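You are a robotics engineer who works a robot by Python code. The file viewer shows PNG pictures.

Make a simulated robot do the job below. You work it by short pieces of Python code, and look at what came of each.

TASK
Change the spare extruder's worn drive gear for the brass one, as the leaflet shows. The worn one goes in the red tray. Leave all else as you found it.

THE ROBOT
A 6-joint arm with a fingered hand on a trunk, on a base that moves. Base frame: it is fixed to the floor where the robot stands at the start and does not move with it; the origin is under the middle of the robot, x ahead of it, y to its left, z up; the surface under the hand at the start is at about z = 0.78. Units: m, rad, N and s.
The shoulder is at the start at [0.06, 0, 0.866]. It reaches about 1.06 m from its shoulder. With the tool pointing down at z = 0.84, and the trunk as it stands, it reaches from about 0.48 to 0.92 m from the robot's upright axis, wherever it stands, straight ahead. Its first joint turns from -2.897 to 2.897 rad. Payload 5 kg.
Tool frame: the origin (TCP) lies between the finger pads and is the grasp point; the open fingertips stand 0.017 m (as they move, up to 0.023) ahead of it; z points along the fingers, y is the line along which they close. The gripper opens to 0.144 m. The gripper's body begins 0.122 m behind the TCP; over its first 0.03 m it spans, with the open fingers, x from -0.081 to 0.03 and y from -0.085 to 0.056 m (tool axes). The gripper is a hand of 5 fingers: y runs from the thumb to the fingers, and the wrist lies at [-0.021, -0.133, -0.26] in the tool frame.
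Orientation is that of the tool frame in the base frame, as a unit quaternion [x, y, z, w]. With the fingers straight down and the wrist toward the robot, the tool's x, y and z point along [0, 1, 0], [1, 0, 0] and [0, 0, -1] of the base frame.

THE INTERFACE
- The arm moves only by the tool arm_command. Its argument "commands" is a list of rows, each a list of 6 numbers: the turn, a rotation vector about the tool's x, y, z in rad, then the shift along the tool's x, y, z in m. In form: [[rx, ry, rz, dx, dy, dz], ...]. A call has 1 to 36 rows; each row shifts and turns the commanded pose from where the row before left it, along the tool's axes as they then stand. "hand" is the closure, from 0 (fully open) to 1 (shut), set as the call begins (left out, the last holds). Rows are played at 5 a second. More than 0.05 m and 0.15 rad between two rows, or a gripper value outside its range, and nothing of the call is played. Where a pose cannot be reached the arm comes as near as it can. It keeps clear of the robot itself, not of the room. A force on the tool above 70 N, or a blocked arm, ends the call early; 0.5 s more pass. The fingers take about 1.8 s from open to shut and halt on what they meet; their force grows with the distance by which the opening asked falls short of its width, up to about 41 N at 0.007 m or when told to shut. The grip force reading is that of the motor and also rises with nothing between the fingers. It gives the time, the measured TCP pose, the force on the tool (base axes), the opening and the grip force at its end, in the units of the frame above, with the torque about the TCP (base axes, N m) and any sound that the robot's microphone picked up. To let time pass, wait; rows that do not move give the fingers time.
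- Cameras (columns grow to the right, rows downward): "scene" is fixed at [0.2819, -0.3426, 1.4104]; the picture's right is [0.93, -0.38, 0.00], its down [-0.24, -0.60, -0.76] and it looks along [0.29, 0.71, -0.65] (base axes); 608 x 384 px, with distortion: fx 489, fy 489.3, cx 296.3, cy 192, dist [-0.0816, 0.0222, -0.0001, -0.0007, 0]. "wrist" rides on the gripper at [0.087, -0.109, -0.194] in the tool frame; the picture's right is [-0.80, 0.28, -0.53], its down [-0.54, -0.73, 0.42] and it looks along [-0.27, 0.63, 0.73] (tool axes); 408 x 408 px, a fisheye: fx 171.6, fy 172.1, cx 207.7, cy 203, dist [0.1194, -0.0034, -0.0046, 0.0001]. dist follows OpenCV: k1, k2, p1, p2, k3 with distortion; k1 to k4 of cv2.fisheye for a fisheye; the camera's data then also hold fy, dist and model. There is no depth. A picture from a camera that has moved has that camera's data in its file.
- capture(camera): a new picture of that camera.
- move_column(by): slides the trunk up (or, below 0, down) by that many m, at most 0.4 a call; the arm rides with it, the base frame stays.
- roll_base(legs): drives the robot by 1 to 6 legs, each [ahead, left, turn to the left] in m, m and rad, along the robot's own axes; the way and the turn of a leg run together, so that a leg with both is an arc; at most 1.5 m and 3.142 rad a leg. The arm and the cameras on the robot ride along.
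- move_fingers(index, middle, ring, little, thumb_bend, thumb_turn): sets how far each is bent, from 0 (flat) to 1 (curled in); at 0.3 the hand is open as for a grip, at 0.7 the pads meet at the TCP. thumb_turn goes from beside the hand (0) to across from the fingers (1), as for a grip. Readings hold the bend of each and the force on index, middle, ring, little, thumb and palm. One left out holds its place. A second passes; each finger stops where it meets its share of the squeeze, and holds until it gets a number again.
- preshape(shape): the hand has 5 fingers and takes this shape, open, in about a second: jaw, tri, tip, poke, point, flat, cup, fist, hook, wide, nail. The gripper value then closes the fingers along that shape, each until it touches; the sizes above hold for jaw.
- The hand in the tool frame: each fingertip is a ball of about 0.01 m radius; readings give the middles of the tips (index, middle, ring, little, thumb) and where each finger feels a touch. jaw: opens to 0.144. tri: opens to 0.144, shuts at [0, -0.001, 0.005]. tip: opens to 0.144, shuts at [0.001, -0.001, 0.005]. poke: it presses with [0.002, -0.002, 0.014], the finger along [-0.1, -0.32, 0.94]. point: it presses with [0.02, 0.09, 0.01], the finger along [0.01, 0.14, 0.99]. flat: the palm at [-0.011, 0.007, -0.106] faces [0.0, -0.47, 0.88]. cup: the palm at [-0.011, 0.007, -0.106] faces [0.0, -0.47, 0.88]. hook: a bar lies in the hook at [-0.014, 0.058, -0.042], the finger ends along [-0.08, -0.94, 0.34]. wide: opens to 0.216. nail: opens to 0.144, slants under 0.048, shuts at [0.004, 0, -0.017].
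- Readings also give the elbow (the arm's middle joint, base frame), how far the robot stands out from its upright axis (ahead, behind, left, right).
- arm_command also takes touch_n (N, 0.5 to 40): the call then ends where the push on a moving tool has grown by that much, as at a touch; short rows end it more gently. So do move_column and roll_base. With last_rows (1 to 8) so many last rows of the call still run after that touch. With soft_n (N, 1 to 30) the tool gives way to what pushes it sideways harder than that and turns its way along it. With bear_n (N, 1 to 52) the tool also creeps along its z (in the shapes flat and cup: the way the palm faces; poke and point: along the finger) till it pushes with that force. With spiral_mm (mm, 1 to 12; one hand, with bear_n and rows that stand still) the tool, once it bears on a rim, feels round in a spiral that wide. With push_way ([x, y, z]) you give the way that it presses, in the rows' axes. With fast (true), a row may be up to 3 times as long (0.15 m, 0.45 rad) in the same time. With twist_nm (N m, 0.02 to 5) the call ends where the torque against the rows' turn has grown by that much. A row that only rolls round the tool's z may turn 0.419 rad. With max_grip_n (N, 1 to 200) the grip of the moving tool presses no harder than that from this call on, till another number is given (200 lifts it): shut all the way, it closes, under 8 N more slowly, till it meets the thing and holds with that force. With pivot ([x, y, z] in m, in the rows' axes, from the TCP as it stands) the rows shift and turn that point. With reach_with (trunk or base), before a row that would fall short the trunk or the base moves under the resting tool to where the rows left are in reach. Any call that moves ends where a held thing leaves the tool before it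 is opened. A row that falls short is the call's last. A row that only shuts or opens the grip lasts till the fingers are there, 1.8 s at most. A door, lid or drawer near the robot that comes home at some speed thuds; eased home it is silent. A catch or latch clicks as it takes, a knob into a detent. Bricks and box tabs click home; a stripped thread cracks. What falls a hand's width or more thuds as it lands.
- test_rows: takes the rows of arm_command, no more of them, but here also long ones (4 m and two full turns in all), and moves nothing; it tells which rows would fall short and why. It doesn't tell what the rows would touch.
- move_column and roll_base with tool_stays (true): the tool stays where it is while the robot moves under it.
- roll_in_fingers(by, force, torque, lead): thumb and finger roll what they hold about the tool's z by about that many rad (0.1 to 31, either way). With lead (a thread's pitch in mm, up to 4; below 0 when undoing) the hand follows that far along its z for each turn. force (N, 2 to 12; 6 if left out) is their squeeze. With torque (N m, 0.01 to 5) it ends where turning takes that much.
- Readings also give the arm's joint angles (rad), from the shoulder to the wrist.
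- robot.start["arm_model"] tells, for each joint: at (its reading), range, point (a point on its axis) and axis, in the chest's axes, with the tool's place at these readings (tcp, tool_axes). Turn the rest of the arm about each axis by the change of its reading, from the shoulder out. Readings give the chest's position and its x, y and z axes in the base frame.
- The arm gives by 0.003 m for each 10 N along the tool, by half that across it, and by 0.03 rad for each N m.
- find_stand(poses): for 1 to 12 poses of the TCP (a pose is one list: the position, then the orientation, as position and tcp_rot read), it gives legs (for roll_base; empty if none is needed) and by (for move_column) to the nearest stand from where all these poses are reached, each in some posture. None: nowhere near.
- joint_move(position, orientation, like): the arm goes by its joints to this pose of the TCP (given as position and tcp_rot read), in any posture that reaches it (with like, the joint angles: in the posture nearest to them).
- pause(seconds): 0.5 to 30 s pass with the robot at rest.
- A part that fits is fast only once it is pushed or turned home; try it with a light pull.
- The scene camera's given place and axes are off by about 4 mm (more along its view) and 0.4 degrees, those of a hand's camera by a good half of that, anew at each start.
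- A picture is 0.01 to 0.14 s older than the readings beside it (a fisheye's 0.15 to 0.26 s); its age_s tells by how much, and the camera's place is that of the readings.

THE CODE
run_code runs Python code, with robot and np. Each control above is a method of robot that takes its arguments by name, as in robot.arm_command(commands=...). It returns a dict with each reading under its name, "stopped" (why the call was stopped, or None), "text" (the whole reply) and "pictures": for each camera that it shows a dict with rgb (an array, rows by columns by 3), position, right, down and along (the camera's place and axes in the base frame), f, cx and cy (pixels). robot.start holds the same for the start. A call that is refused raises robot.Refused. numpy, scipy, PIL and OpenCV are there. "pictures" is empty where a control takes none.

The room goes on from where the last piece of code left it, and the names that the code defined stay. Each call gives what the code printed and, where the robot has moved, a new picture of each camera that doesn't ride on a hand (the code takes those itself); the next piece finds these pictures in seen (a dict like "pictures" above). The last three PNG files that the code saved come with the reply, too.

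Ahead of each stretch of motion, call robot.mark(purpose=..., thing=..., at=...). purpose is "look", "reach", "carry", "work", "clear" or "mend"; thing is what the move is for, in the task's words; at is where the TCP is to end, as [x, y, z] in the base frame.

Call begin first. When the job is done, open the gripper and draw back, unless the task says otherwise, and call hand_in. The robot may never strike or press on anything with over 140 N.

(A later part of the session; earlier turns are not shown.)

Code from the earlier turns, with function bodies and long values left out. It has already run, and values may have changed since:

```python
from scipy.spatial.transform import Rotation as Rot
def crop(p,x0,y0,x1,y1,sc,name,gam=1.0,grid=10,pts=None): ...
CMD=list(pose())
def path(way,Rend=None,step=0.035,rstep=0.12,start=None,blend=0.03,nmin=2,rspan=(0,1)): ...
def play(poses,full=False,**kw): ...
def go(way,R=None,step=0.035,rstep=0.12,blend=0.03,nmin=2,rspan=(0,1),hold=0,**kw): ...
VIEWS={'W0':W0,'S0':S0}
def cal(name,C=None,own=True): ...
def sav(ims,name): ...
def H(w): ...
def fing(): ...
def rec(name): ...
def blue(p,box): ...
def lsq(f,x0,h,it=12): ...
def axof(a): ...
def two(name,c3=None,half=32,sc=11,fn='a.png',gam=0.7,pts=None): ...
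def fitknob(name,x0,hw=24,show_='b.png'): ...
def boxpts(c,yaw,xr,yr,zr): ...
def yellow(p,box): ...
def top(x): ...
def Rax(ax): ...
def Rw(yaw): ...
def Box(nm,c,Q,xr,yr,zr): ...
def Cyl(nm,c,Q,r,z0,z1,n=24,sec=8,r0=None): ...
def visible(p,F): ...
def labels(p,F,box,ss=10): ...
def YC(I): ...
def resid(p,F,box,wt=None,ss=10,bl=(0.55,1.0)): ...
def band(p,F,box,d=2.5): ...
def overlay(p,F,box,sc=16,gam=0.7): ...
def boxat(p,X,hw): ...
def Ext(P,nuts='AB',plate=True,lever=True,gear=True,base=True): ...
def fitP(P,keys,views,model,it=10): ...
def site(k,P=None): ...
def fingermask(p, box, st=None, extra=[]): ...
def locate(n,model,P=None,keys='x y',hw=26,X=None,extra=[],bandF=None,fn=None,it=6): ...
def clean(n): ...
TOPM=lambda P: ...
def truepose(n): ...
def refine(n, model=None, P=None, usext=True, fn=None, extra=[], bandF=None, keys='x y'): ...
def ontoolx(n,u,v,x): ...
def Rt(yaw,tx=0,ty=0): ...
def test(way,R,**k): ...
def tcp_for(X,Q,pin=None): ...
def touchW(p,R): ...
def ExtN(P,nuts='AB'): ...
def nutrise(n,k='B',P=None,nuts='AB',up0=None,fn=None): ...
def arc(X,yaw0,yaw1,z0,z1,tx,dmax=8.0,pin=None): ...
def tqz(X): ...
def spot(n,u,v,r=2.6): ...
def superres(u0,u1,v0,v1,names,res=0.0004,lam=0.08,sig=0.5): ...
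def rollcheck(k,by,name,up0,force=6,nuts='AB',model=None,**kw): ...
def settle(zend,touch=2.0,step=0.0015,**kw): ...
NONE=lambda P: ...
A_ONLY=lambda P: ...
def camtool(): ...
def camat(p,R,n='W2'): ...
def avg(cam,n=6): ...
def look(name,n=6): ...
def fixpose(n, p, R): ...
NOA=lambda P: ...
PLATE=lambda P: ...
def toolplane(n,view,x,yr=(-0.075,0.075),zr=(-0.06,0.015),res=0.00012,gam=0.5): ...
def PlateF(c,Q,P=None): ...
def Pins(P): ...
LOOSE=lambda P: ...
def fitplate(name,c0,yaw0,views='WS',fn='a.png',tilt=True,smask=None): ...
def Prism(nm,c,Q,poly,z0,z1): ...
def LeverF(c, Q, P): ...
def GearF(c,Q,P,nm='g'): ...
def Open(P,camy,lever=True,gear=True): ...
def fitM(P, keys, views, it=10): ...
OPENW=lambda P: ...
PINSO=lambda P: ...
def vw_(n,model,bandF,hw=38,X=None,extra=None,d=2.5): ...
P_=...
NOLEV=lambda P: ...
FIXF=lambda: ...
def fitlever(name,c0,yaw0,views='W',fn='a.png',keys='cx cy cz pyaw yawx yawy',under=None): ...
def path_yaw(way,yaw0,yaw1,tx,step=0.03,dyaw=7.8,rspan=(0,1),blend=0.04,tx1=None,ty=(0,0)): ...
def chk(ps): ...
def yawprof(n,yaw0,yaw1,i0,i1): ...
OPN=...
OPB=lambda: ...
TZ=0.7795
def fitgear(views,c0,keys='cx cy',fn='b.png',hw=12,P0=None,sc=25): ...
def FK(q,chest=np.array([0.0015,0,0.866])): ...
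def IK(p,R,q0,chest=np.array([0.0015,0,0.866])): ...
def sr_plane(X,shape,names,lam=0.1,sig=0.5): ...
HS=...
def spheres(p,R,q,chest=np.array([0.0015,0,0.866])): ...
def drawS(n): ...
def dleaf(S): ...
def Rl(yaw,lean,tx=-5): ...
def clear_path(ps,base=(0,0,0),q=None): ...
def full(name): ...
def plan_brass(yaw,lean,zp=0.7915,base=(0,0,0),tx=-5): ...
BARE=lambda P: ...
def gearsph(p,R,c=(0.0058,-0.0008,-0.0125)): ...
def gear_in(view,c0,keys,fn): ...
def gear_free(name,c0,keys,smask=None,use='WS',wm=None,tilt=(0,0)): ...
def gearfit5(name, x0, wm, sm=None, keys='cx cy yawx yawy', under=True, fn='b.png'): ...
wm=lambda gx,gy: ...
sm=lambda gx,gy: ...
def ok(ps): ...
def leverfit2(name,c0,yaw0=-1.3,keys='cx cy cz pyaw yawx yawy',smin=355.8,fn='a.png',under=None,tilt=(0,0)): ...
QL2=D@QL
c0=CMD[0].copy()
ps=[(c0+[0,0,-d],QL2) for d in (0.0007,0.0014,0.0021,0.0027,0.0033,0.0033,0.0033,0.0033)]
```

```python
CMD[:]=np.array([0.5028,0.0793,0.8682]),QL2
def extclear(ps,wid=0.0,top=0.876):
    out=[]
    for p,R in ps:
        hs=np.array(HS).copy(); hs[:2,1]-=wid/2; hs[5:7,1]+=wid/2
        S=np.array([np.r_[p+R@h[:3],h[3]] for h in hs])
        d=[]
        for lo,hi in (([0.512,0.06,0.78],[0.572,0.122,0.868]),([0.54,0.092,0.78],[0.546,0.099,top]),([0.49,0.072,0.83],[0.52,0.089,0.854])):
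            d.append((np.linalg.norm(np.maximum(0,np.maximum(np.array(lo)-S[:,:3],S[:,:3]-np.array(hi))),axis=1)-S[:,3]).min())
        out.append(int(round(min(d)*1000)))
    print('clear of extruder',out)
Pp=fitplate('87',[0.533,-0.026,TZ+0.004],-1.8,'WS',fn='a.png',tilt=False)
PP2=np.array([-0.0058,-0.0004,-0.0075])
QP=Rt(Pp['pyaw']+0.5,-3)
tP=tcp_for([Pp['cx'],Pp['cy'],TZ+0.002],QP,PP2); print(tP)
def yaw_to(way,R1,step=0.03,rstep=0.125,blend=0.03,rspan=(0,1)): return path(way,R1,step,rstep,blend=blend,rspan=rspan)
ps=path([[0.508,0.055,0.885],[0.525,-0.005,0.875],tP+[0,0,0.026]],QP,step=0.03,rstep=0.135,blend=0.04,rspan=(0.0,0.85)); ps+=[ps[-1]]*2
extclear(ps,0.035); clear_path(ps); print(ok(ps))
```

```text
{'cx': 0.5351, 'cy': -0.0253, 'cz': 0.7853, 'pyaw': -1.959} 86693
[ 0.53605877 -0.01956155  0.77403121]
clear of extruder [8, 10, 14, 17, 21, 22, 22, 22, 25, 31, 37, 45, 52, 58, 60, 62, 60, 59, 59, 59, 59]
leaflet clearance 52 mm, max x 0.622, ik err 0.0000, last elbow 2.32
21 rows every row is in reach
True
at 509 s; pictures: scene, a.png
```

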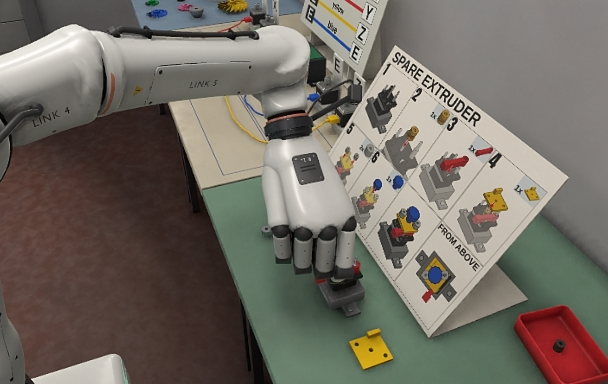

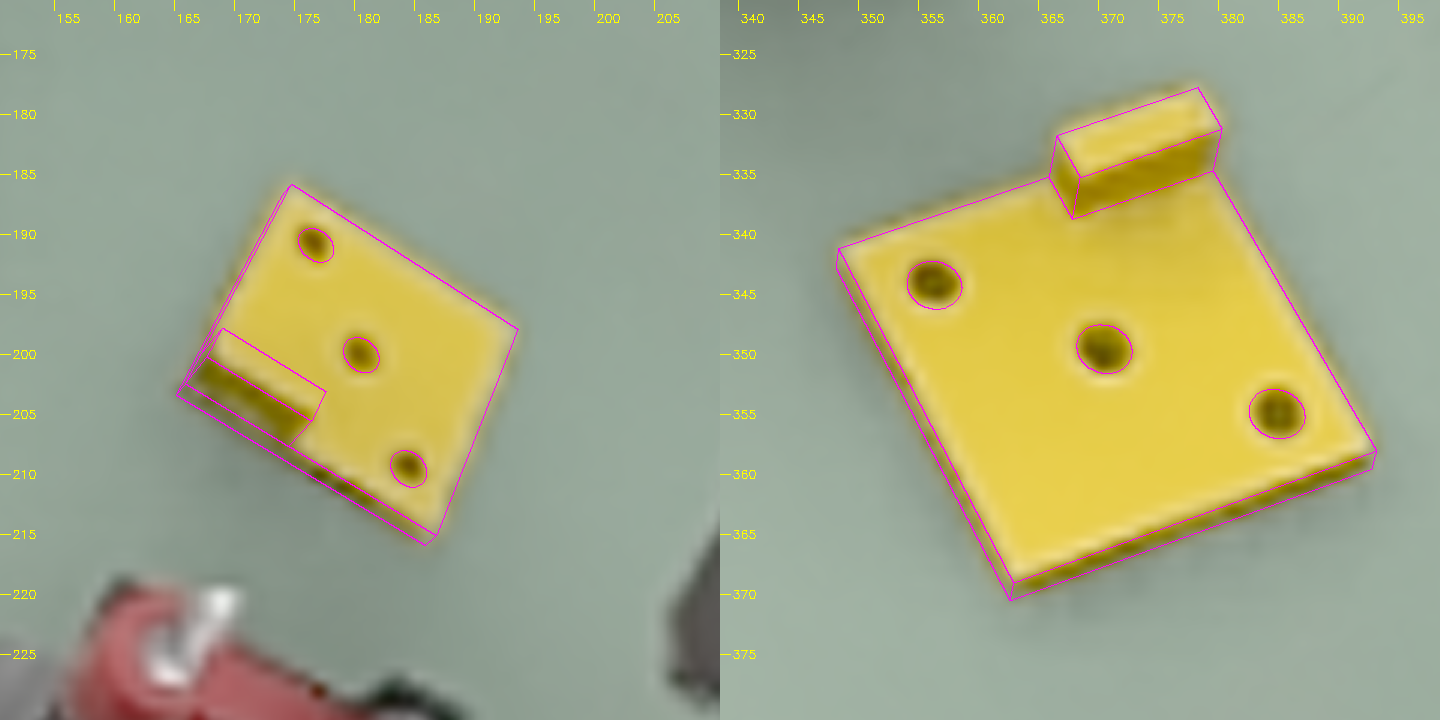

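```python
robot.mark(purpose='reach',thing='yellow plate',at=tP.round(4).tolist())
r=play(ps,hand=H(0.0455)); fing()
look('88'); p88,R88=refine('W88')
Pp=fitplate('88',[0.535,-0.0253,TZ+0.0045],-1.9,'W',fn='a.png',tilt=False)
two('88',np.array([0.535,-0.025,0.79]),half=40,sc=9,fn='c.png')
```

```text
t 513.2 pos [ 0.535  -0.0198  0.8013] yaw -1.54 tilt [ 2.83 -0.28] F [0.4, 0.7, -0.1] T [0.0, -0.02, 0.02] w 0.0449 ff [0.0, 0.1, 0.1, 0.0, 0.0, 0.0] stop None
tips tool [ 0.0017  0.0345 -0.0156] [ 0.0017 -0.0347 -0.0182] mid world [ 0.5341 -0.018   0.8182] grip 0.0 {'mean force': [0.05, 0.44, 0.23]}
frame diffs [0.63, 0.81, 1.01, 0.3, 0.41, 0.68, 0.34]
W88 matches 79 corr [ 0.1 -0.3  0.5 -0.8  0.2  1.7] true [535.1 -19.3 799.7] call [535.  -19.8 801.3] cmd [536.1 -19.6 800. ] rot err deg [-0.16 -0.01 -0.07]
{'cx': 0.535, 'cy': -0.0254, 'cz': 0.7848, 'pyaw': -2.1307} 25701
at 513 s; pictures: scene, a.png, c.png
```

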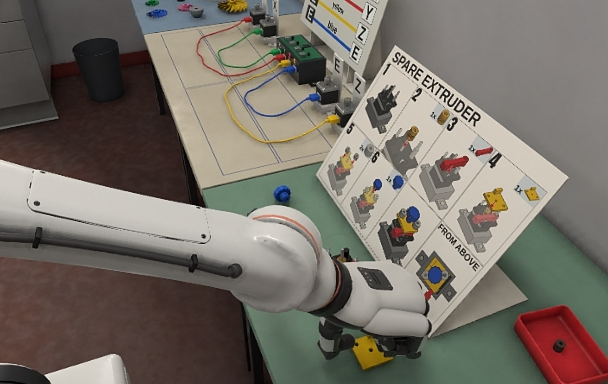

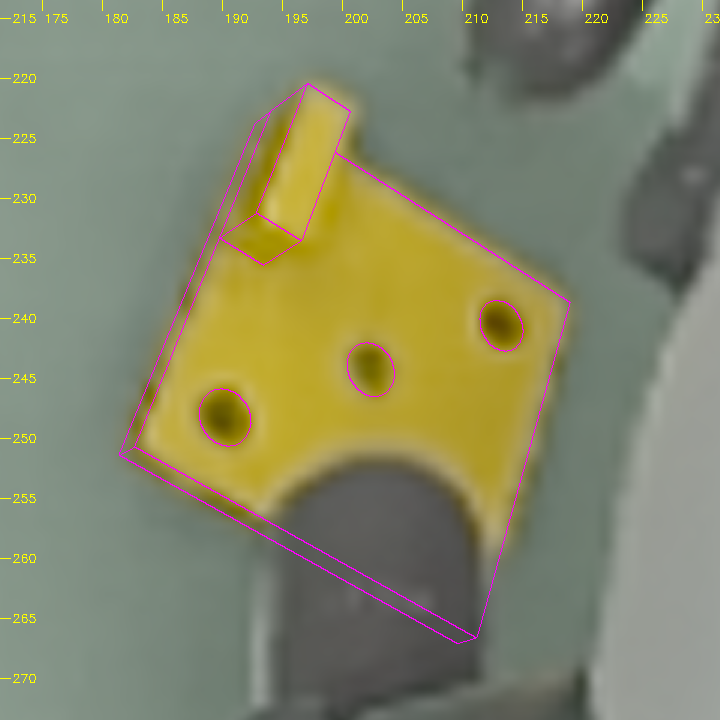

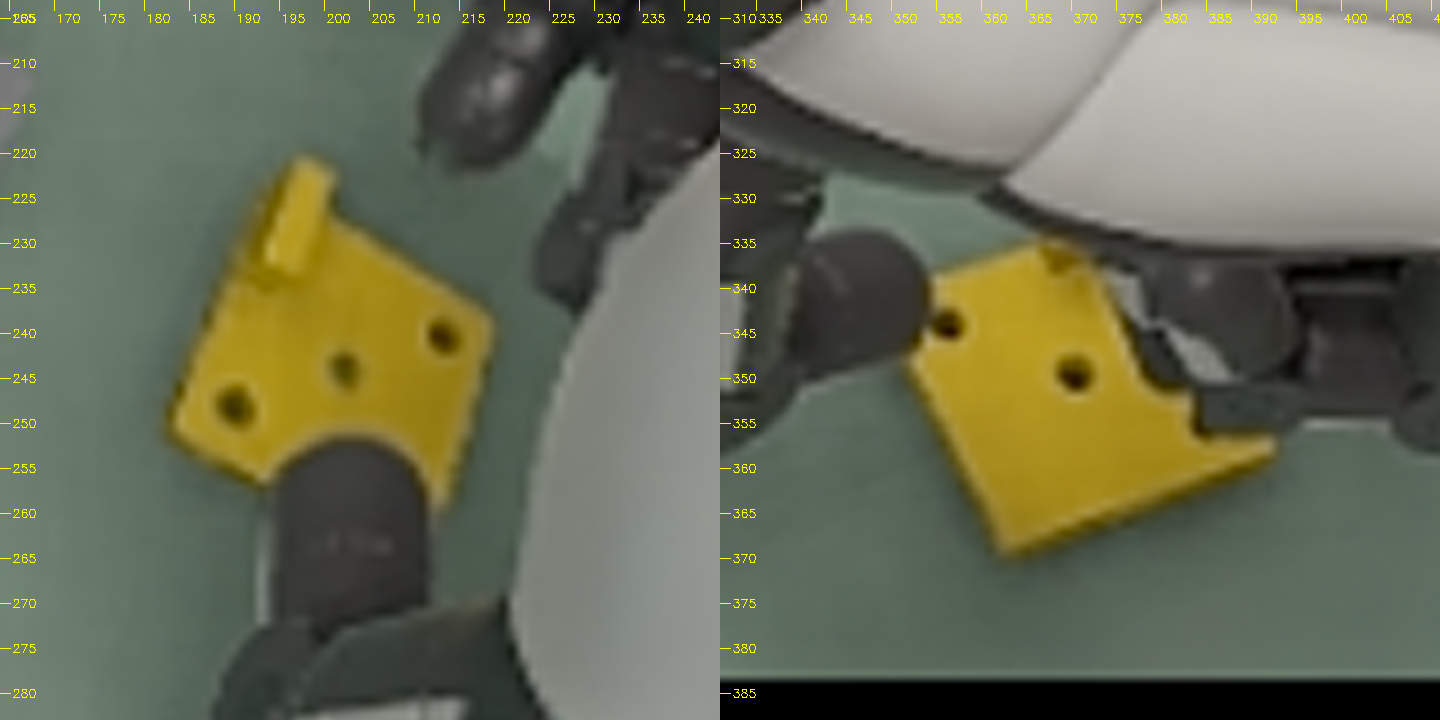

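```python
CMD[:]=p88.copy(),QP
xy=np.array([0.5357,-0.0196])
go([np.r_[xy,0.7805]],step=0.008,nmin=3)
r=settle(0.7715,touch=2.0,step=0.0015); fing()
print(CMD[0])
look('89'); p89,R89=refine('W89'); two('89',np.array([0.535,-0.025,0.785]),half=40,sc=9,fn='c.png')
```

```text
t 514.3 pos [ 0.535  -0.0194  0.7801] yaw -1.62 tilt [ 2.83 -0.28] F [-0.1, 0.2, -0.8] T [0.01, 0.01, -0.02] w 0.0449 ff [0.1, 0.1, 0.0, 0.1, 0.1, 0.0] stop None
t 516.2 pos [ 0.5361 -0.0176  0.7741] yaw -1.62 tilt [ 2.83 -0.28] F [-0.2, -0.2, 2.7] T [0.0, 0.11, 0.02] w 0.0454 ff [0.0, 0.0, 0.1, 0.0, 2.2, 0.1] stop stopped in row 7: the force on the tool changed by as much as was asked; the commanded pose now lies on the row's line, as far along as the tool got
tips tool [ 0.0017  0.0345 -0.0156] [ 0.0017 -0.0347 -0.0182] mid world [ 0.5352 -0.0158  0.791 ] grip 0.1 {'touch': [None, None, None, None, [0.0013, -0.0352, -0.007]]}
[ 0.5357 -0.0196  0.7741]
W89 matches 69 corr [ 0.5 -0.7  0.2 -1.4 -0.5  0.1] true [536.2 -19.2 774.7] call [536.1 -17.6 774.1] cmd [535.7 -19.6 774.1] rot err deg [-0.12  0.16 -0.04]
at 516 s; pictures: scene, c.png
```

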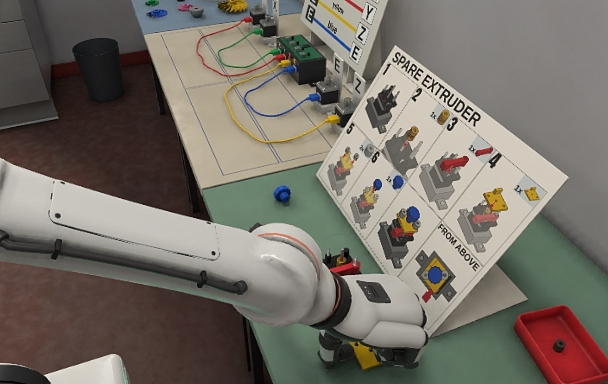

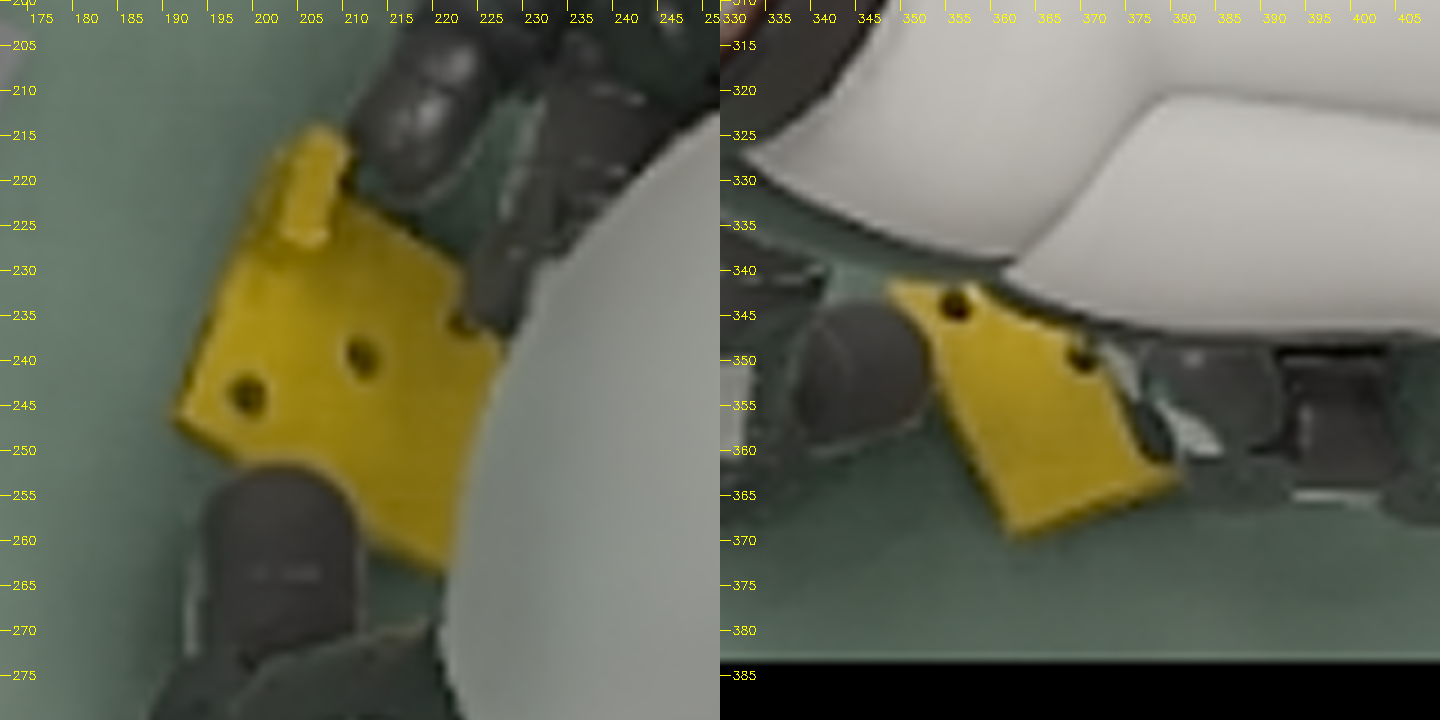

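```python
CMD[:]=np.array([0.5359,-0.0194,0.7743]),QP
r=play([(CMD[0]+[0,0,-0.0005],QP)]*4,hand=1.0,max_grip_n=7); fing()
robot.mark(purpose='carry',thing='yellow plate',at=[0.5435,0.1012,0.848])
r=go([CMD[0]+[0,0,0.03]],step=0.008,nmin=4,hold=2); fing()
look('90'); p90,R90=refine('W90')
c0=p90+R90@[-0.0058,0,-0.0095]
Pp=fitplate('90',c0,-2,'WS',fn='a.png',tilt=True)
print('tool',R90.T@(np.array([Pp['cx'],Pp['cy'],Pp['cz']])-p90))
```

```text
t 518.0 pos [ 0.5362 -0.0199  0.7744] yaw -1.62 tilt [ 2.83 -0.28] F [-0.3, -0.2, 1.6] T [0.0, 0.0, -0.05] w 0.0406 ff [6.1, 0.0, 0.0, 0.0, 6.2, 0.0] stop None
tips tool [ 0.0026  0.0314 -0.016 ] [ 0.0024 -0.0311 -0.0179] mid world [ 0.5356 -0.0173  0.7913] grip 7.1 {'mean force': [-0.22, 0.04, 1.81], 'touch': [[-0.0018, 0.0249, -0.0066], None, None, None, [-0.002, -0.0245, -0.0078]]}
t 519.8 pos [ 0.5361 -0.0192  0.8045] yaw -1.62 tilt [ 2.83 -0.28] F [-0.2, 0.4, -0.5] T [-0.01, 0.01, 0.0] w 0.0402 ff [5.9, 0.0, 0.0, 0.0, 5.8, 0.0] stop None
tips tool [ 0.0026  0.0314 -0.016 ] [ 0.0024 -0.0311 -0.0179] mid world [ 0.5355 -0.0166  0.8214] grip 7.1 {'mean force': [-0.06, -0.15, -0.46], 'touch': [[-0.0028, 0.0249, -0.0077], None, None, None, [-0.002, -0.023, -0.0072]]}
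frame diffs [0.5, 0.38, 0.79, 0.52, 0.74, 0.92, 0.39]
W90 matches 81 corr [-0.1 -0.   0.4  1.4 -0.2  0.5] true [535.2 -19.6 804.4] call [536.1 -19.2 804.5] cmd [535.9 -19.4 803.8] rot err deg [-0.16  0.09 -0.1 ]
{'cx': 0.5341, 'cy': -0.0252, 'cz': 0.8145, 'pyaw': -2.2534, 'yawx': -3.4497, 'yawy': 2.027} 64335
tool [-0.00567597 -0.00042403 -0.01011435]
at 520 s; pictures: scene, a.png
```

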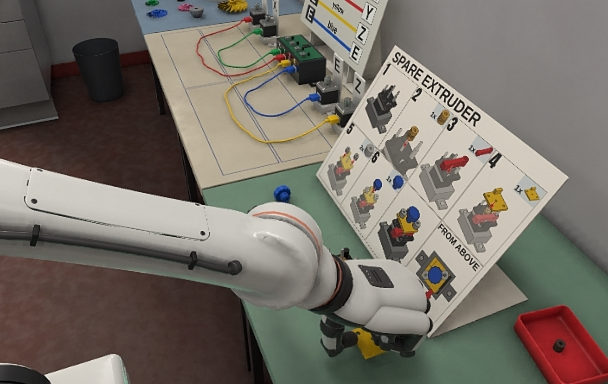

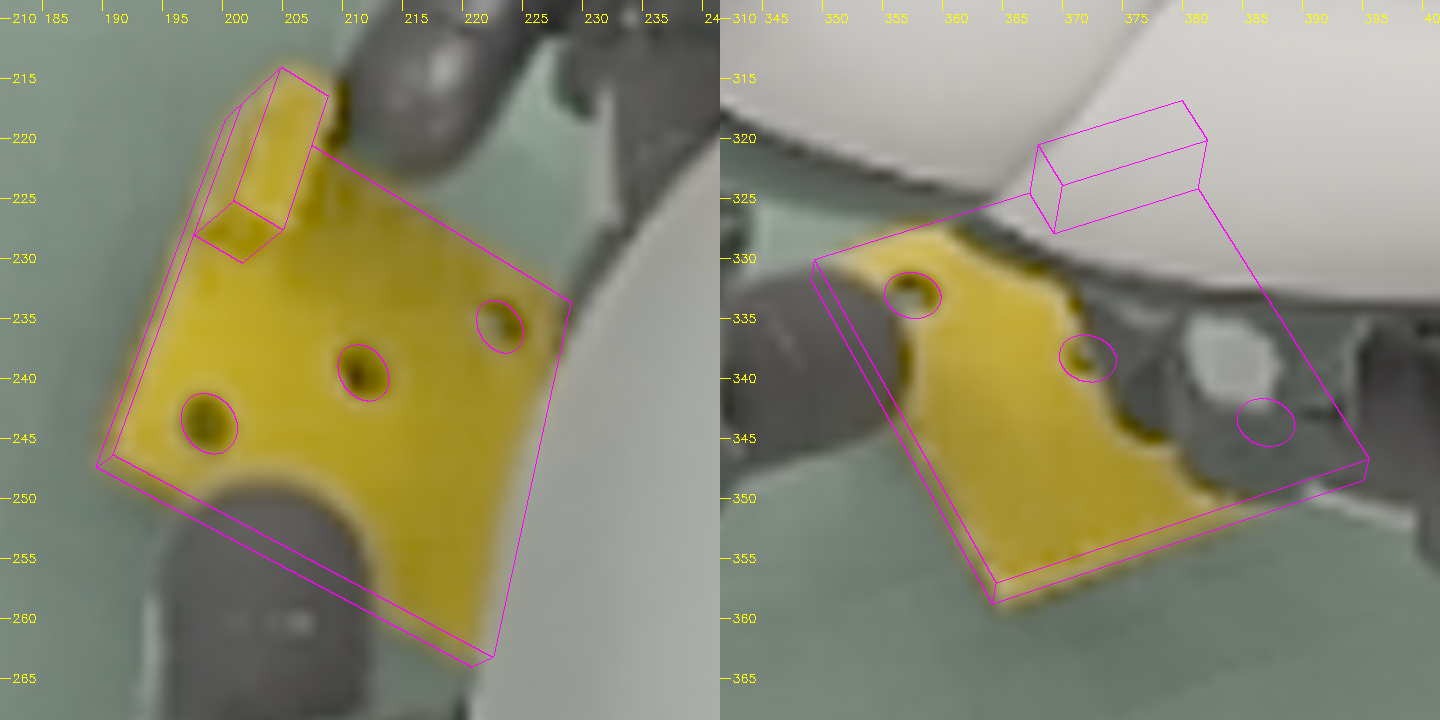

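```python
CMD[:]=np.array([0.5355,-0.0195,0.8041]),QP
Rp=Rot.from_euler('xy',[Pp['yawx'],Pp['yawy']],degrees=True).as_matrix()@Rw(Pp['pyaw'])
D=Rw(P_['yaw'])@Rot.from_euler('xy',[-0.5,0.5],degrees=True).as_matrix()@Rp.T
QP2=D@QP; PT=np.array([-0.0057,-0.0004,-0.0101])
t=tcp_for([0.5428,0.0955,0.8850],QP2,PT); print(t)
ps=path([[0.537,-0.012,0.868],[0.541,0.05,0.882],t],QP2,step=0.018,blend=0.035); ps+=[ps[-1]]*2
extclear(ps,0.03); print([p.round(3).tolist() for p,R in ps])
if ok(ps):
    r=play(ps); fing(); look('91'); p91,R91=refine('W91')
    Pp=fitplate('91',p91+R91@PT,-1.3,'WS',fn='a.png',tilt=True)
    print('tool',R91.T@(np.array([Pp['cx'],Pp['cy'],Pp['cz']])-p91))
    two('91',site('C')+[0,0,0.01],half=40,sc=9,fn='c.png')
```

```text
[0.54403582 0.10170775 0.87527392]
clear of extruder [61, 63, 62, 59, 52, 42, 30, 21, 17, 16, 15, 13, 13, 13, 13]
[[0.536, -0.019, 0.807], [0.536, -0.018, 0.816], [0.536, -0.016, 0.83], [0.537, -0.013, 0.846], [0.537, -0.005, 0.861], [0.538, 0.009, 0.872], [0.539, 0.025, 0.876], [0.54, 0.042, 0.879], [0.542, 0.06, 0.879], [0.543, 0.076, 0.879], [0.543, 0.09, 0.877], [0.544, 0.099, 0.876], [0.544, 0.102, 0.875], [0.544, 0.102, 0.875], [0.544, 0.102, 0.875]]
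15 rows every row is in reach
t 522.8 pos [0.544  0.1009 0.8755] yaw -0.92 tilt [4.55 2.72] F [-0.5, -0.4, 0.1] T [0.03, 0.01, -0.04] w 0.0402 ff [5.9, 0.0, 0.0, 0.0, 5.8, 0.0] stop None
tips tool [ 0.0026  0.0314 -0.016 ] [ 0.0024 -0.0311 -0.0179] mid world [0.5428 0.1026 0.8925] grip 7.1 {'mean force': [-0.27, 0.55, -0.43], 'touch': [[-0.0037, 0.0243, -0.007], None, None, None, [-0.0026, -0.0225, -0.0079]]}
frame diffs [0.32, 0.42, 0.34, 0.49, 0.63, 0.32, 0.71]
W91 matches 86 corr [-0.  -1.1  0.   0.1  0.1 -1.2] true [544.1 101.6 875.4] call [544.  100.9 875.5] cmd [544.  101.7 875.3] rot err deg [-0.16 -0.19 -0.3 ]
{'cx': 0.542, 'cy': 0.0958, 'cz': 0.886, 'pyaw': -1.3056, 'yawx': -1.355, 'yawy': -0.519} 130526
tool [-0.00533274 -0.00110059 -0.01103527]
at 523 s; pictures: scene, a.png, c.png
```

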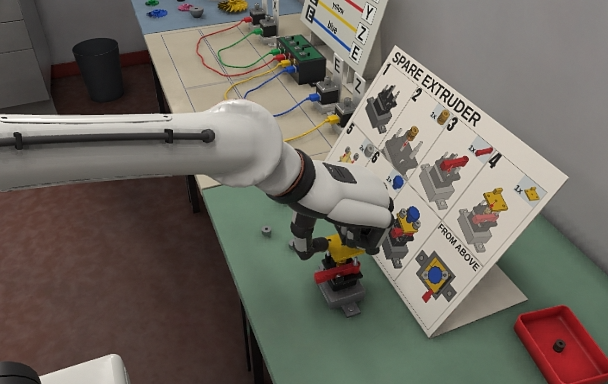

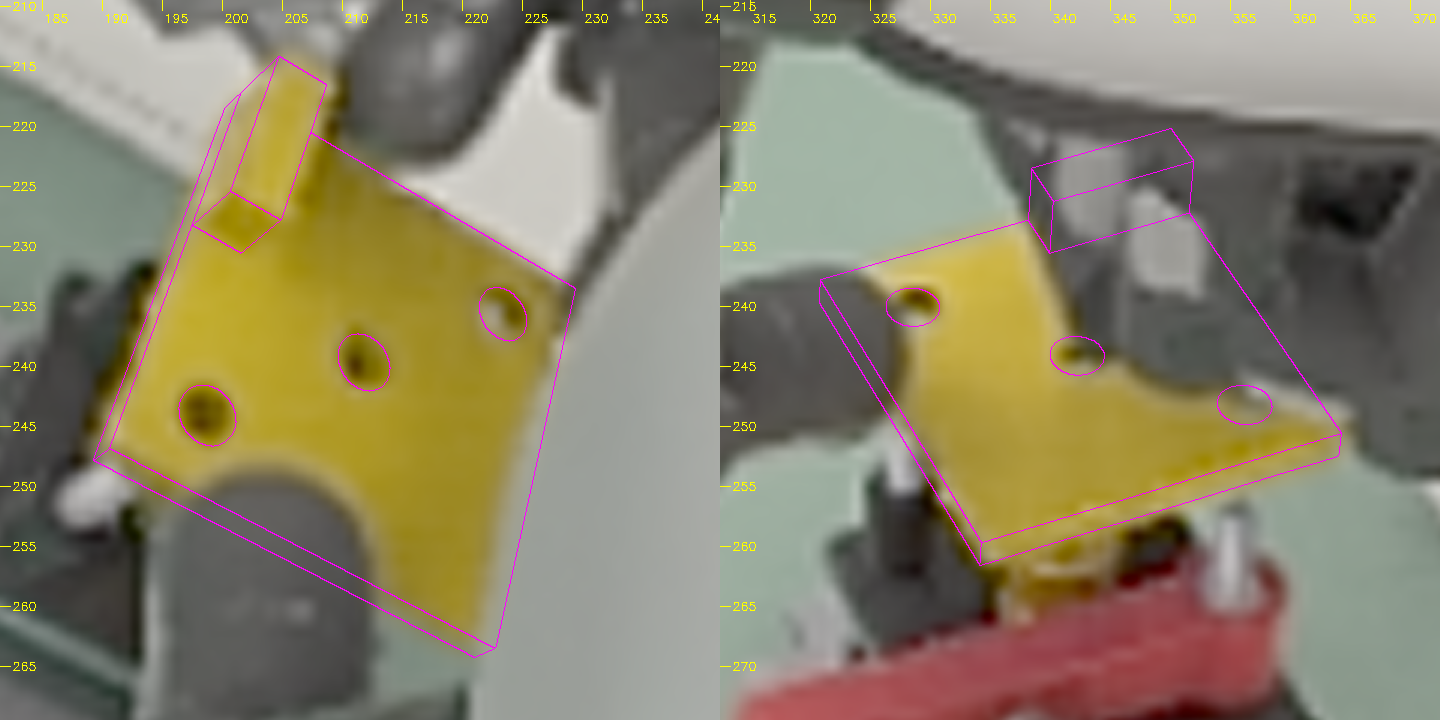

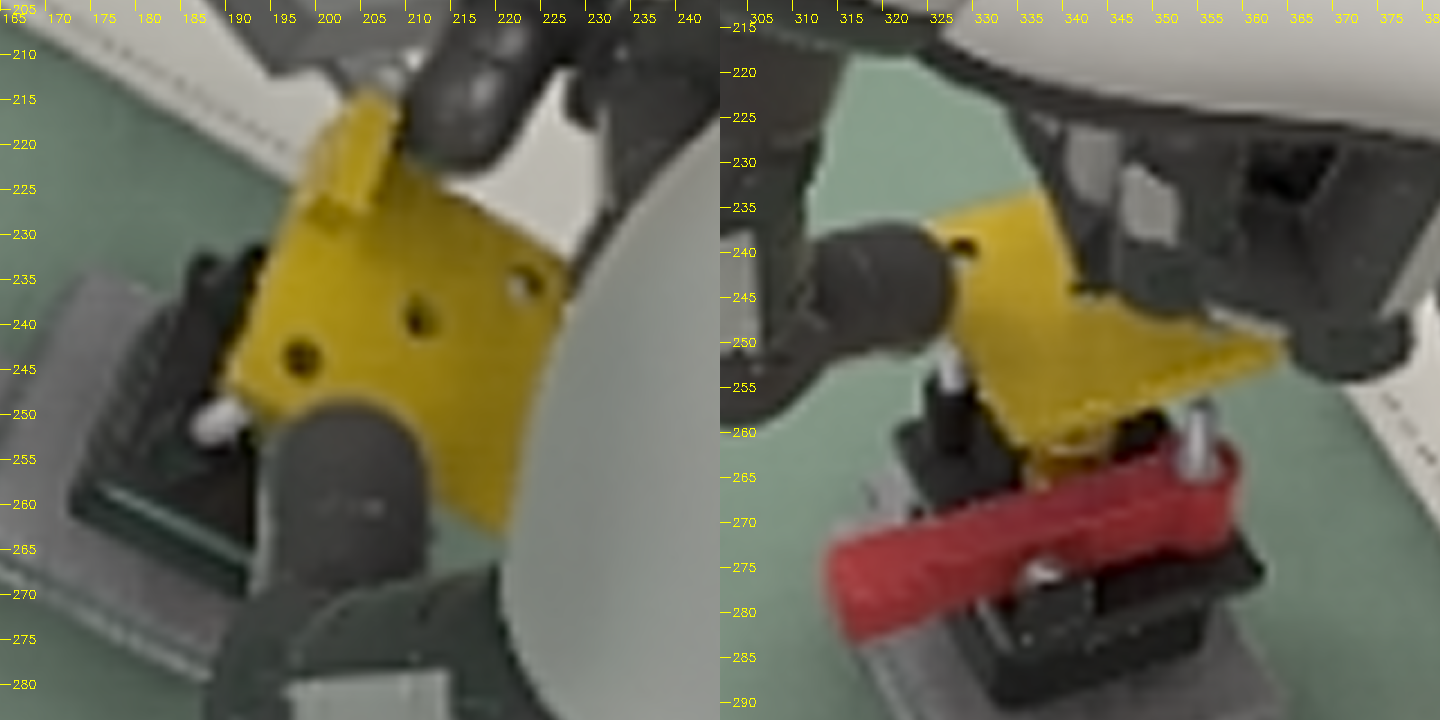

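```python
CMD[:]=p91.copy(),QP2
robot.mark(purpose='work',thing='yellow plate',at=[0.5446,0.1014,0.848])
c0=p91+[0.0005,-0.0002,0]
ps=[(c0+[0,0,-d],QP2) for d in (0.0015,0.0035,0.005,0.006,0.007,0.008,0.009,0.010,0.011,0.012,0.013,0.013,0.013)]
r=play(ps,touch_n=1.8); fing(); look('92'); p92,R92=refine('W92')
Pp=fitplate('92',p92+R92@PT,-1.3,'WS',fn='a.png',tilt=True)
print('tool',R92.T@(np.array([Pp['cx'],Pp['cy'],Pp['cz']])-p92))
two('92',site('C')+[0,0,0.01],half=30,sc=12,fn='c.png')
```

```text
t 525.0 pos [0.5444 0.1016 0.8674] yaw -1.09 tilt [4.64 2.79] F [-0.7, 0.6, 0.2] T [-0.04, 0.0, -0.02] w 0.0397 ff [5.9, 0.0, 0.0, 0.0, 6.2, 0.1] stop stopped in row 9: the force on the tool changed by as much as was asked; the commanded pose now lies on the row's line, as far along as the tool got
tips tool [ 0.0026  0.0314 -0.016 ] [ 0.0021 -0.0329 -0.0171] mid world [0.5423 0.1032 0.8839] grip 7.2 {'touch': [[-0.0038, 0.0243, -0.0072], None, None, None, [-0.003, -0.0242, -0.0067]]}
frame diffs [0.43, 0.55, 0.92, 0.29, 0.29, 0.33, 0.28]
W92 matches 89 corr [ 0.7  0.7  0.2  0.4  0.  -0.1] true [544.4 101.7 867.1] call [544.4 101.6 867.4] cmd [544.4 101.6 867.4] rot err deg [ 0.05 -0.02  0.01]
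{'cx': 0.5423, 'cy': 0.0958, 'cz': 0.8775, 'pyaw': -1.4778, 'yawx': -4.047, 'yawy': -1.4023} 116088
tool [-0.00536296 -0.00112723 -0.01081557]
at 525 s; pictures: scene, a.png, c.png
```

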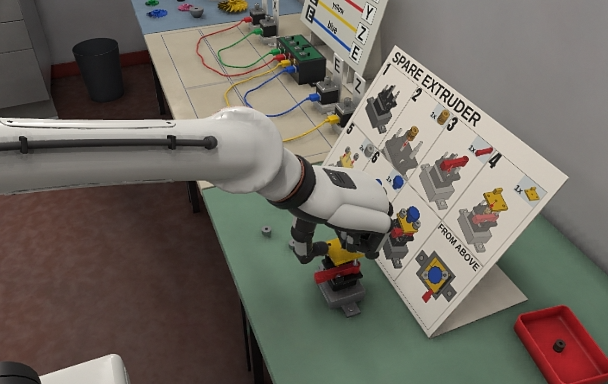

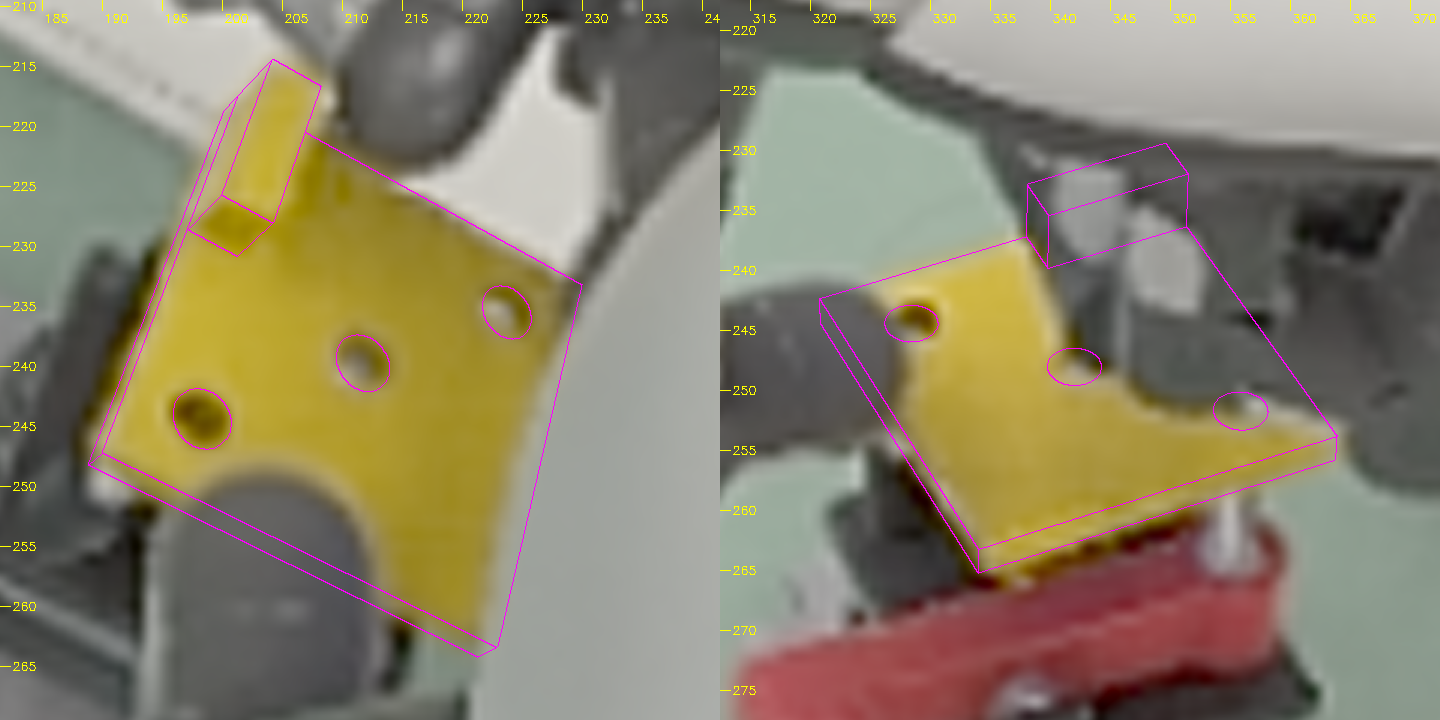

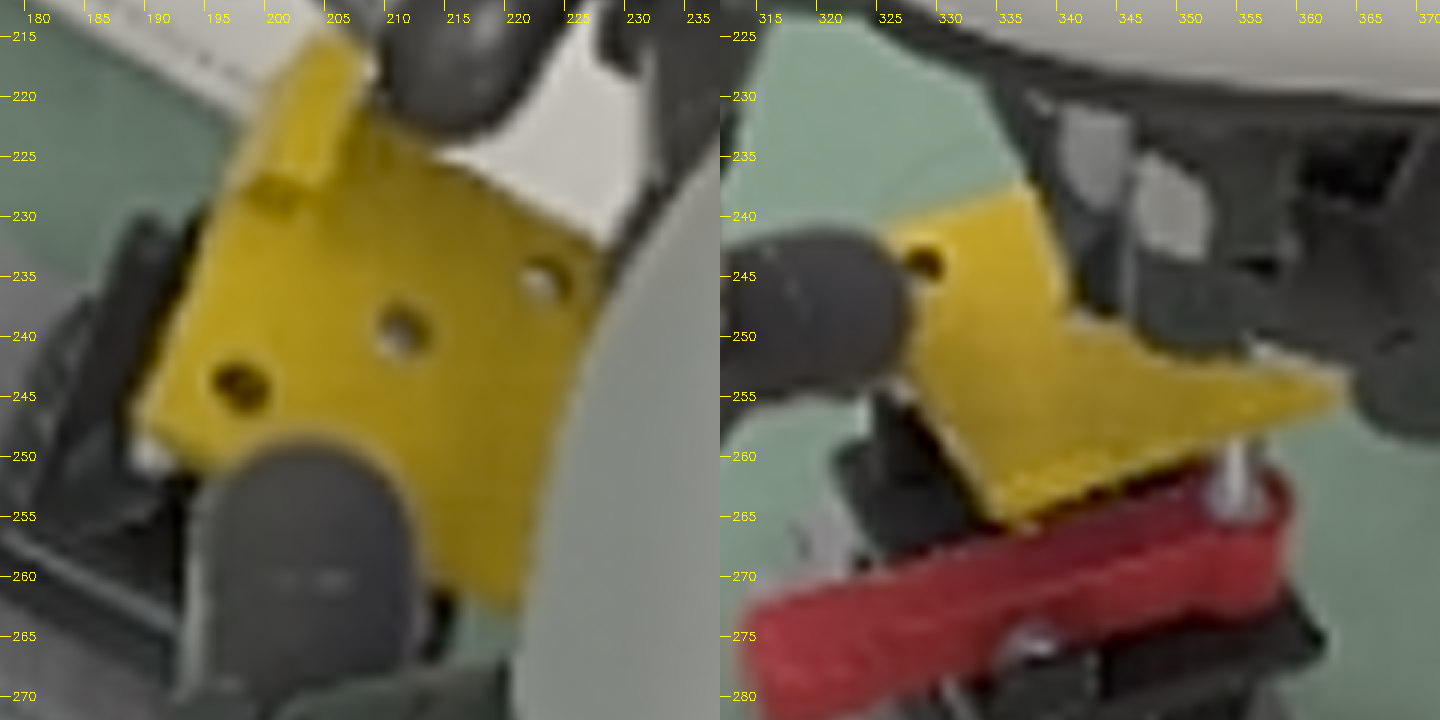

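```python
CMD[:]=np.array([0.5445,0.1015,0.8672]),QP2
c0=CMD[0].copy()
ps=[(c0+[0.0002,-0.0002,-d],QP2) for d in (0.0005,0.001,0.0017,0.0025,0.0035,0.0045,0.005,0.005,0.005)]
r=play(ps,touch_n=2.5); fing(); look('93'); p93,R93=refine('W93')
Pp=fitplate('93',p93+R93@PT,-1.3,'WS',fn='a.png',tilt=True)
print('tool',R93.T@(np.array([Pp['cx'],Pp['cy'],Pp['cz']])-p93))
two('93',site('C')+[0,0,0.01],half=30,sc=12,fn='c.png')
```

```text
t 527.0 pos [0.5448 0.1021 0.8622] yaw -1.08 tilt [4.56 2.71] F [-1.8, -0.8, 0.6] T [0.02, 0.01, 0.03] w 0.0405 ff [6.4, 0.1, 0.1, 0.1, 7.1, 0.0] stop None
tips tool [ 0.0017  0.0305 -0.0156] [ 0.0033 -0.032  -0.0183] mid world [0.5427 0.1038 0.8791] grip 6.9 {'mean force': [-1.35, -0.66, 1.02], 'touch': [[-0.0032, 0.0241, -0.0079], None, None, None, [-0.0022, -0.0239, -0.0073]]}
W93 matches 89 corr [ 0.1 -0.4  0.3 -1.1  0.   0.2] true [544.4 102.  862.5] call [544.8 102.1 862.2] cmd [544.7 101.3 862.2] rot err deg [-0.05 -0.17 -0.31]
{'cx': 0.5422, 'cy': 0.0959, 'cz': 0.8729, 'pyaw': -3.3114, 'yawx': -1.2723, 'yawy': -1.2272} 101151
tool [-0.00558186 -0.00127446 -0.01086639]
at 527 s; pictures: scene, a.png, c.png
```

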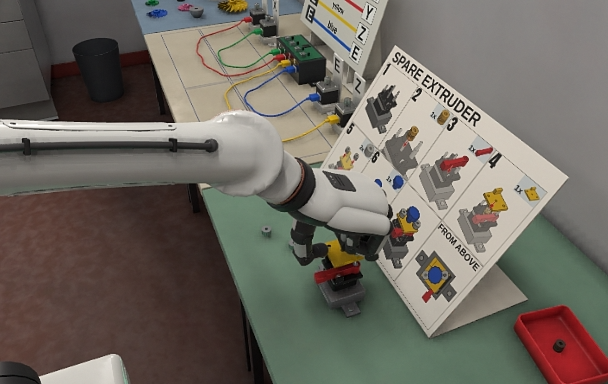

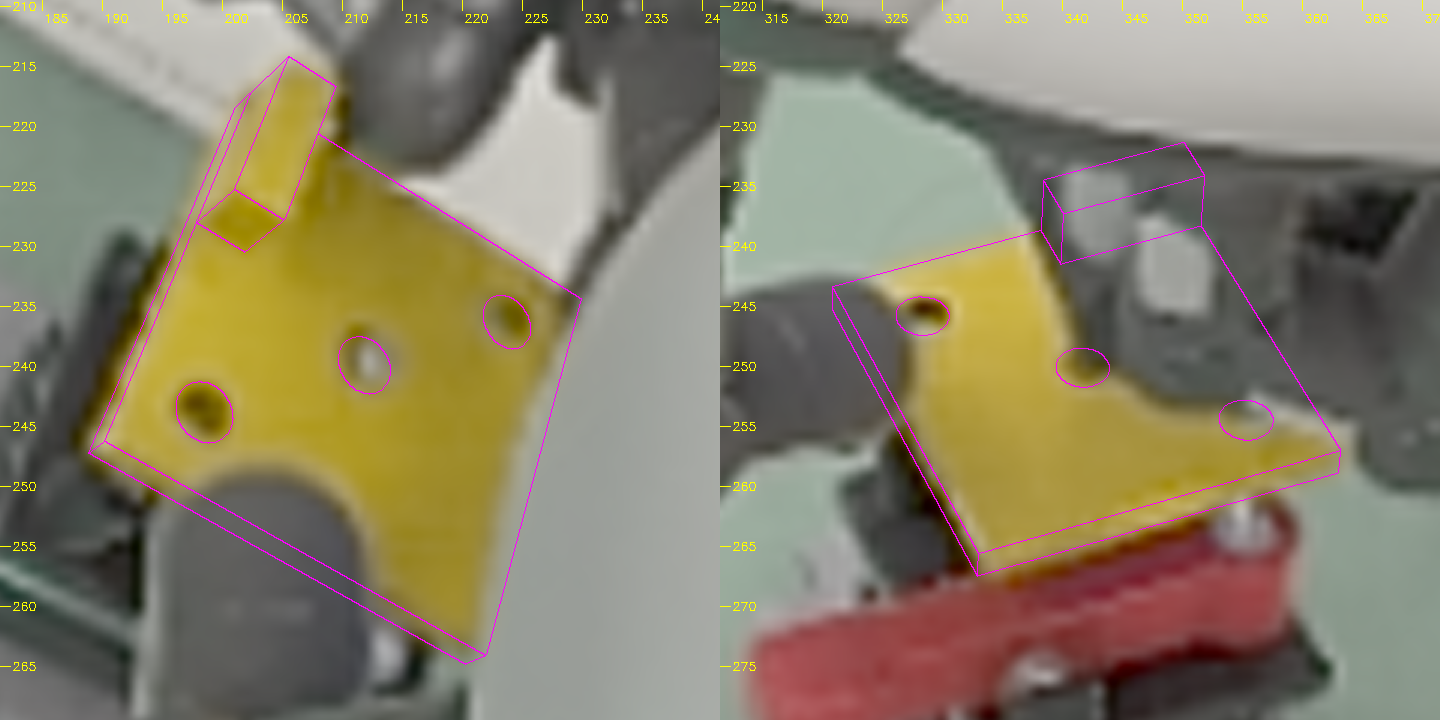

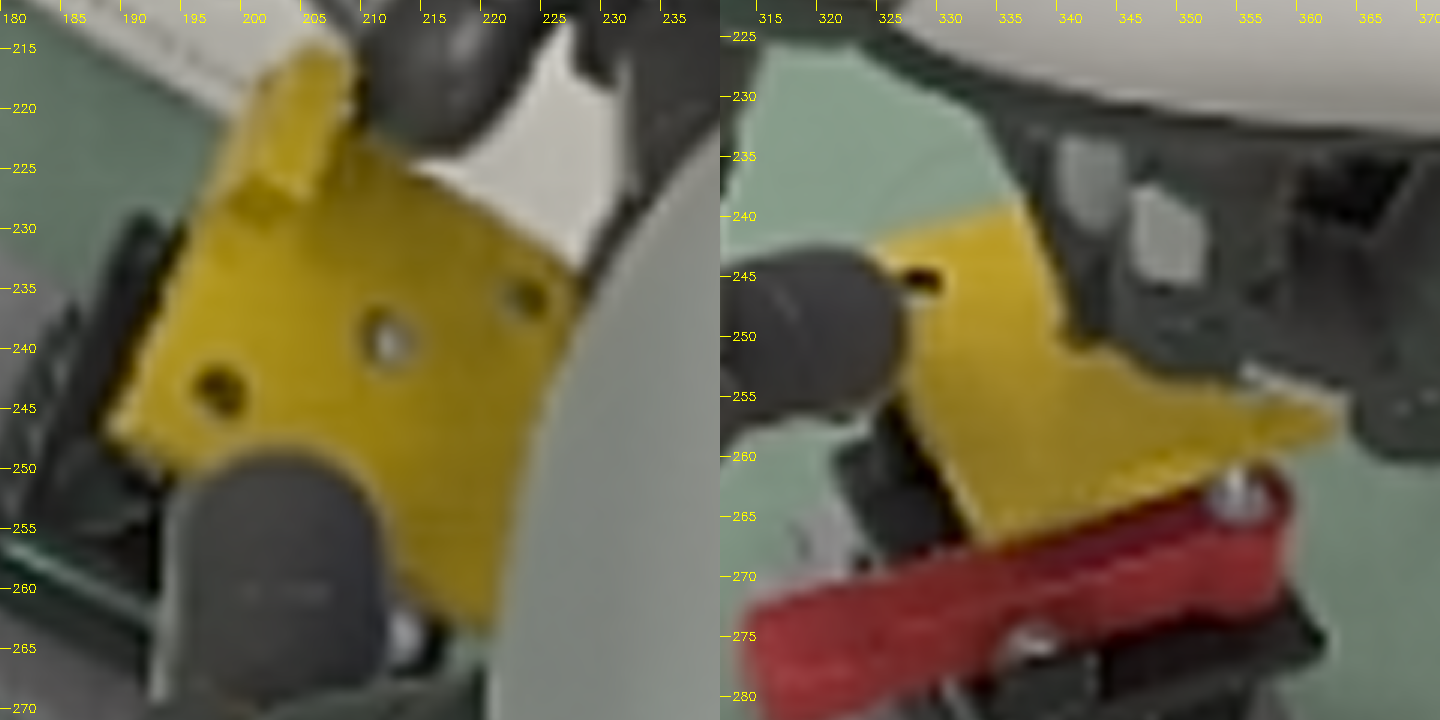

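```python
C=site('C'); D=Rw(1.8); QP3=D@QP2
c0=np.r_[C[:2],0]+D@(CMD[0]-np.r_[C[:2],0])+[-0.0006,-0.0001,0]
ps=[((CMD[0]+c0)/2+[0,0,-0.0003],Rw(0.9)@QP2)]+[(c0+[0,0,-d],QP3) for d in (0.0008,0.0015,0.0022,0.003,0.0038,0.0046,0.0054,0.0062,0.007,0.007,0.007)]
r=play(ps,touch_n=2.8); fing(); look('94'); p94,R94=refine('W94')
Pp=fitplate('94',p94+R94@PT,-1.3,'WS',fn='a.png',tilt=True)
print('tool',R94.T@(np.array([Pp['cx'],Pp['cy'],Pp['cz']])-p94))
two('94',site('C')+[0,0,0.01],half=30,sc=12,fn='c.png')
```

```text
t 529.6 pos [0.5423 0.1016 0.8555] yaw 0.79 tilt [4.35 2.79] F [0.2, -0.9, 0.2] T [0.05, 0.04, 0.03] w 0.0405 ff [6.1, 0.0, 0.0, 0.1, 5.9, 0.0] stop None
tips tool [ 0.0017  0.0305 -0.0156] [ 0.0033 -0.032  -0.0183] mid world [0.5402 0.1033 0.8724] grip 7.2 {'mean force': [-0.5, -0.73, 0.27], 'touch': [[-0.0031, 0.0253, -0.0063], None, None, None, [-0.0022, -0.0228, -0.007]]}
W94 matches 89 corr [ 0.7 -0.7  0.4 -0.7 -0.1 -0. ] true [543.6 101.9 855.4] call [542.3 101.6 855.5] cmd [543.9 101.3 855.2] rot err deg [-0.15 -0.03 -0.17]
{'cx': 0.5421, 'cy': 0.0959, 'cz': 0.866, 'pyaw': -1.1352, 'yawx': -4.0751, 'yawy': -0.5043} 120709
tool [-0.0054204  -0.00079482 -0.01096495]
at 530 s; pictures: scene, a.png, c.png
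```

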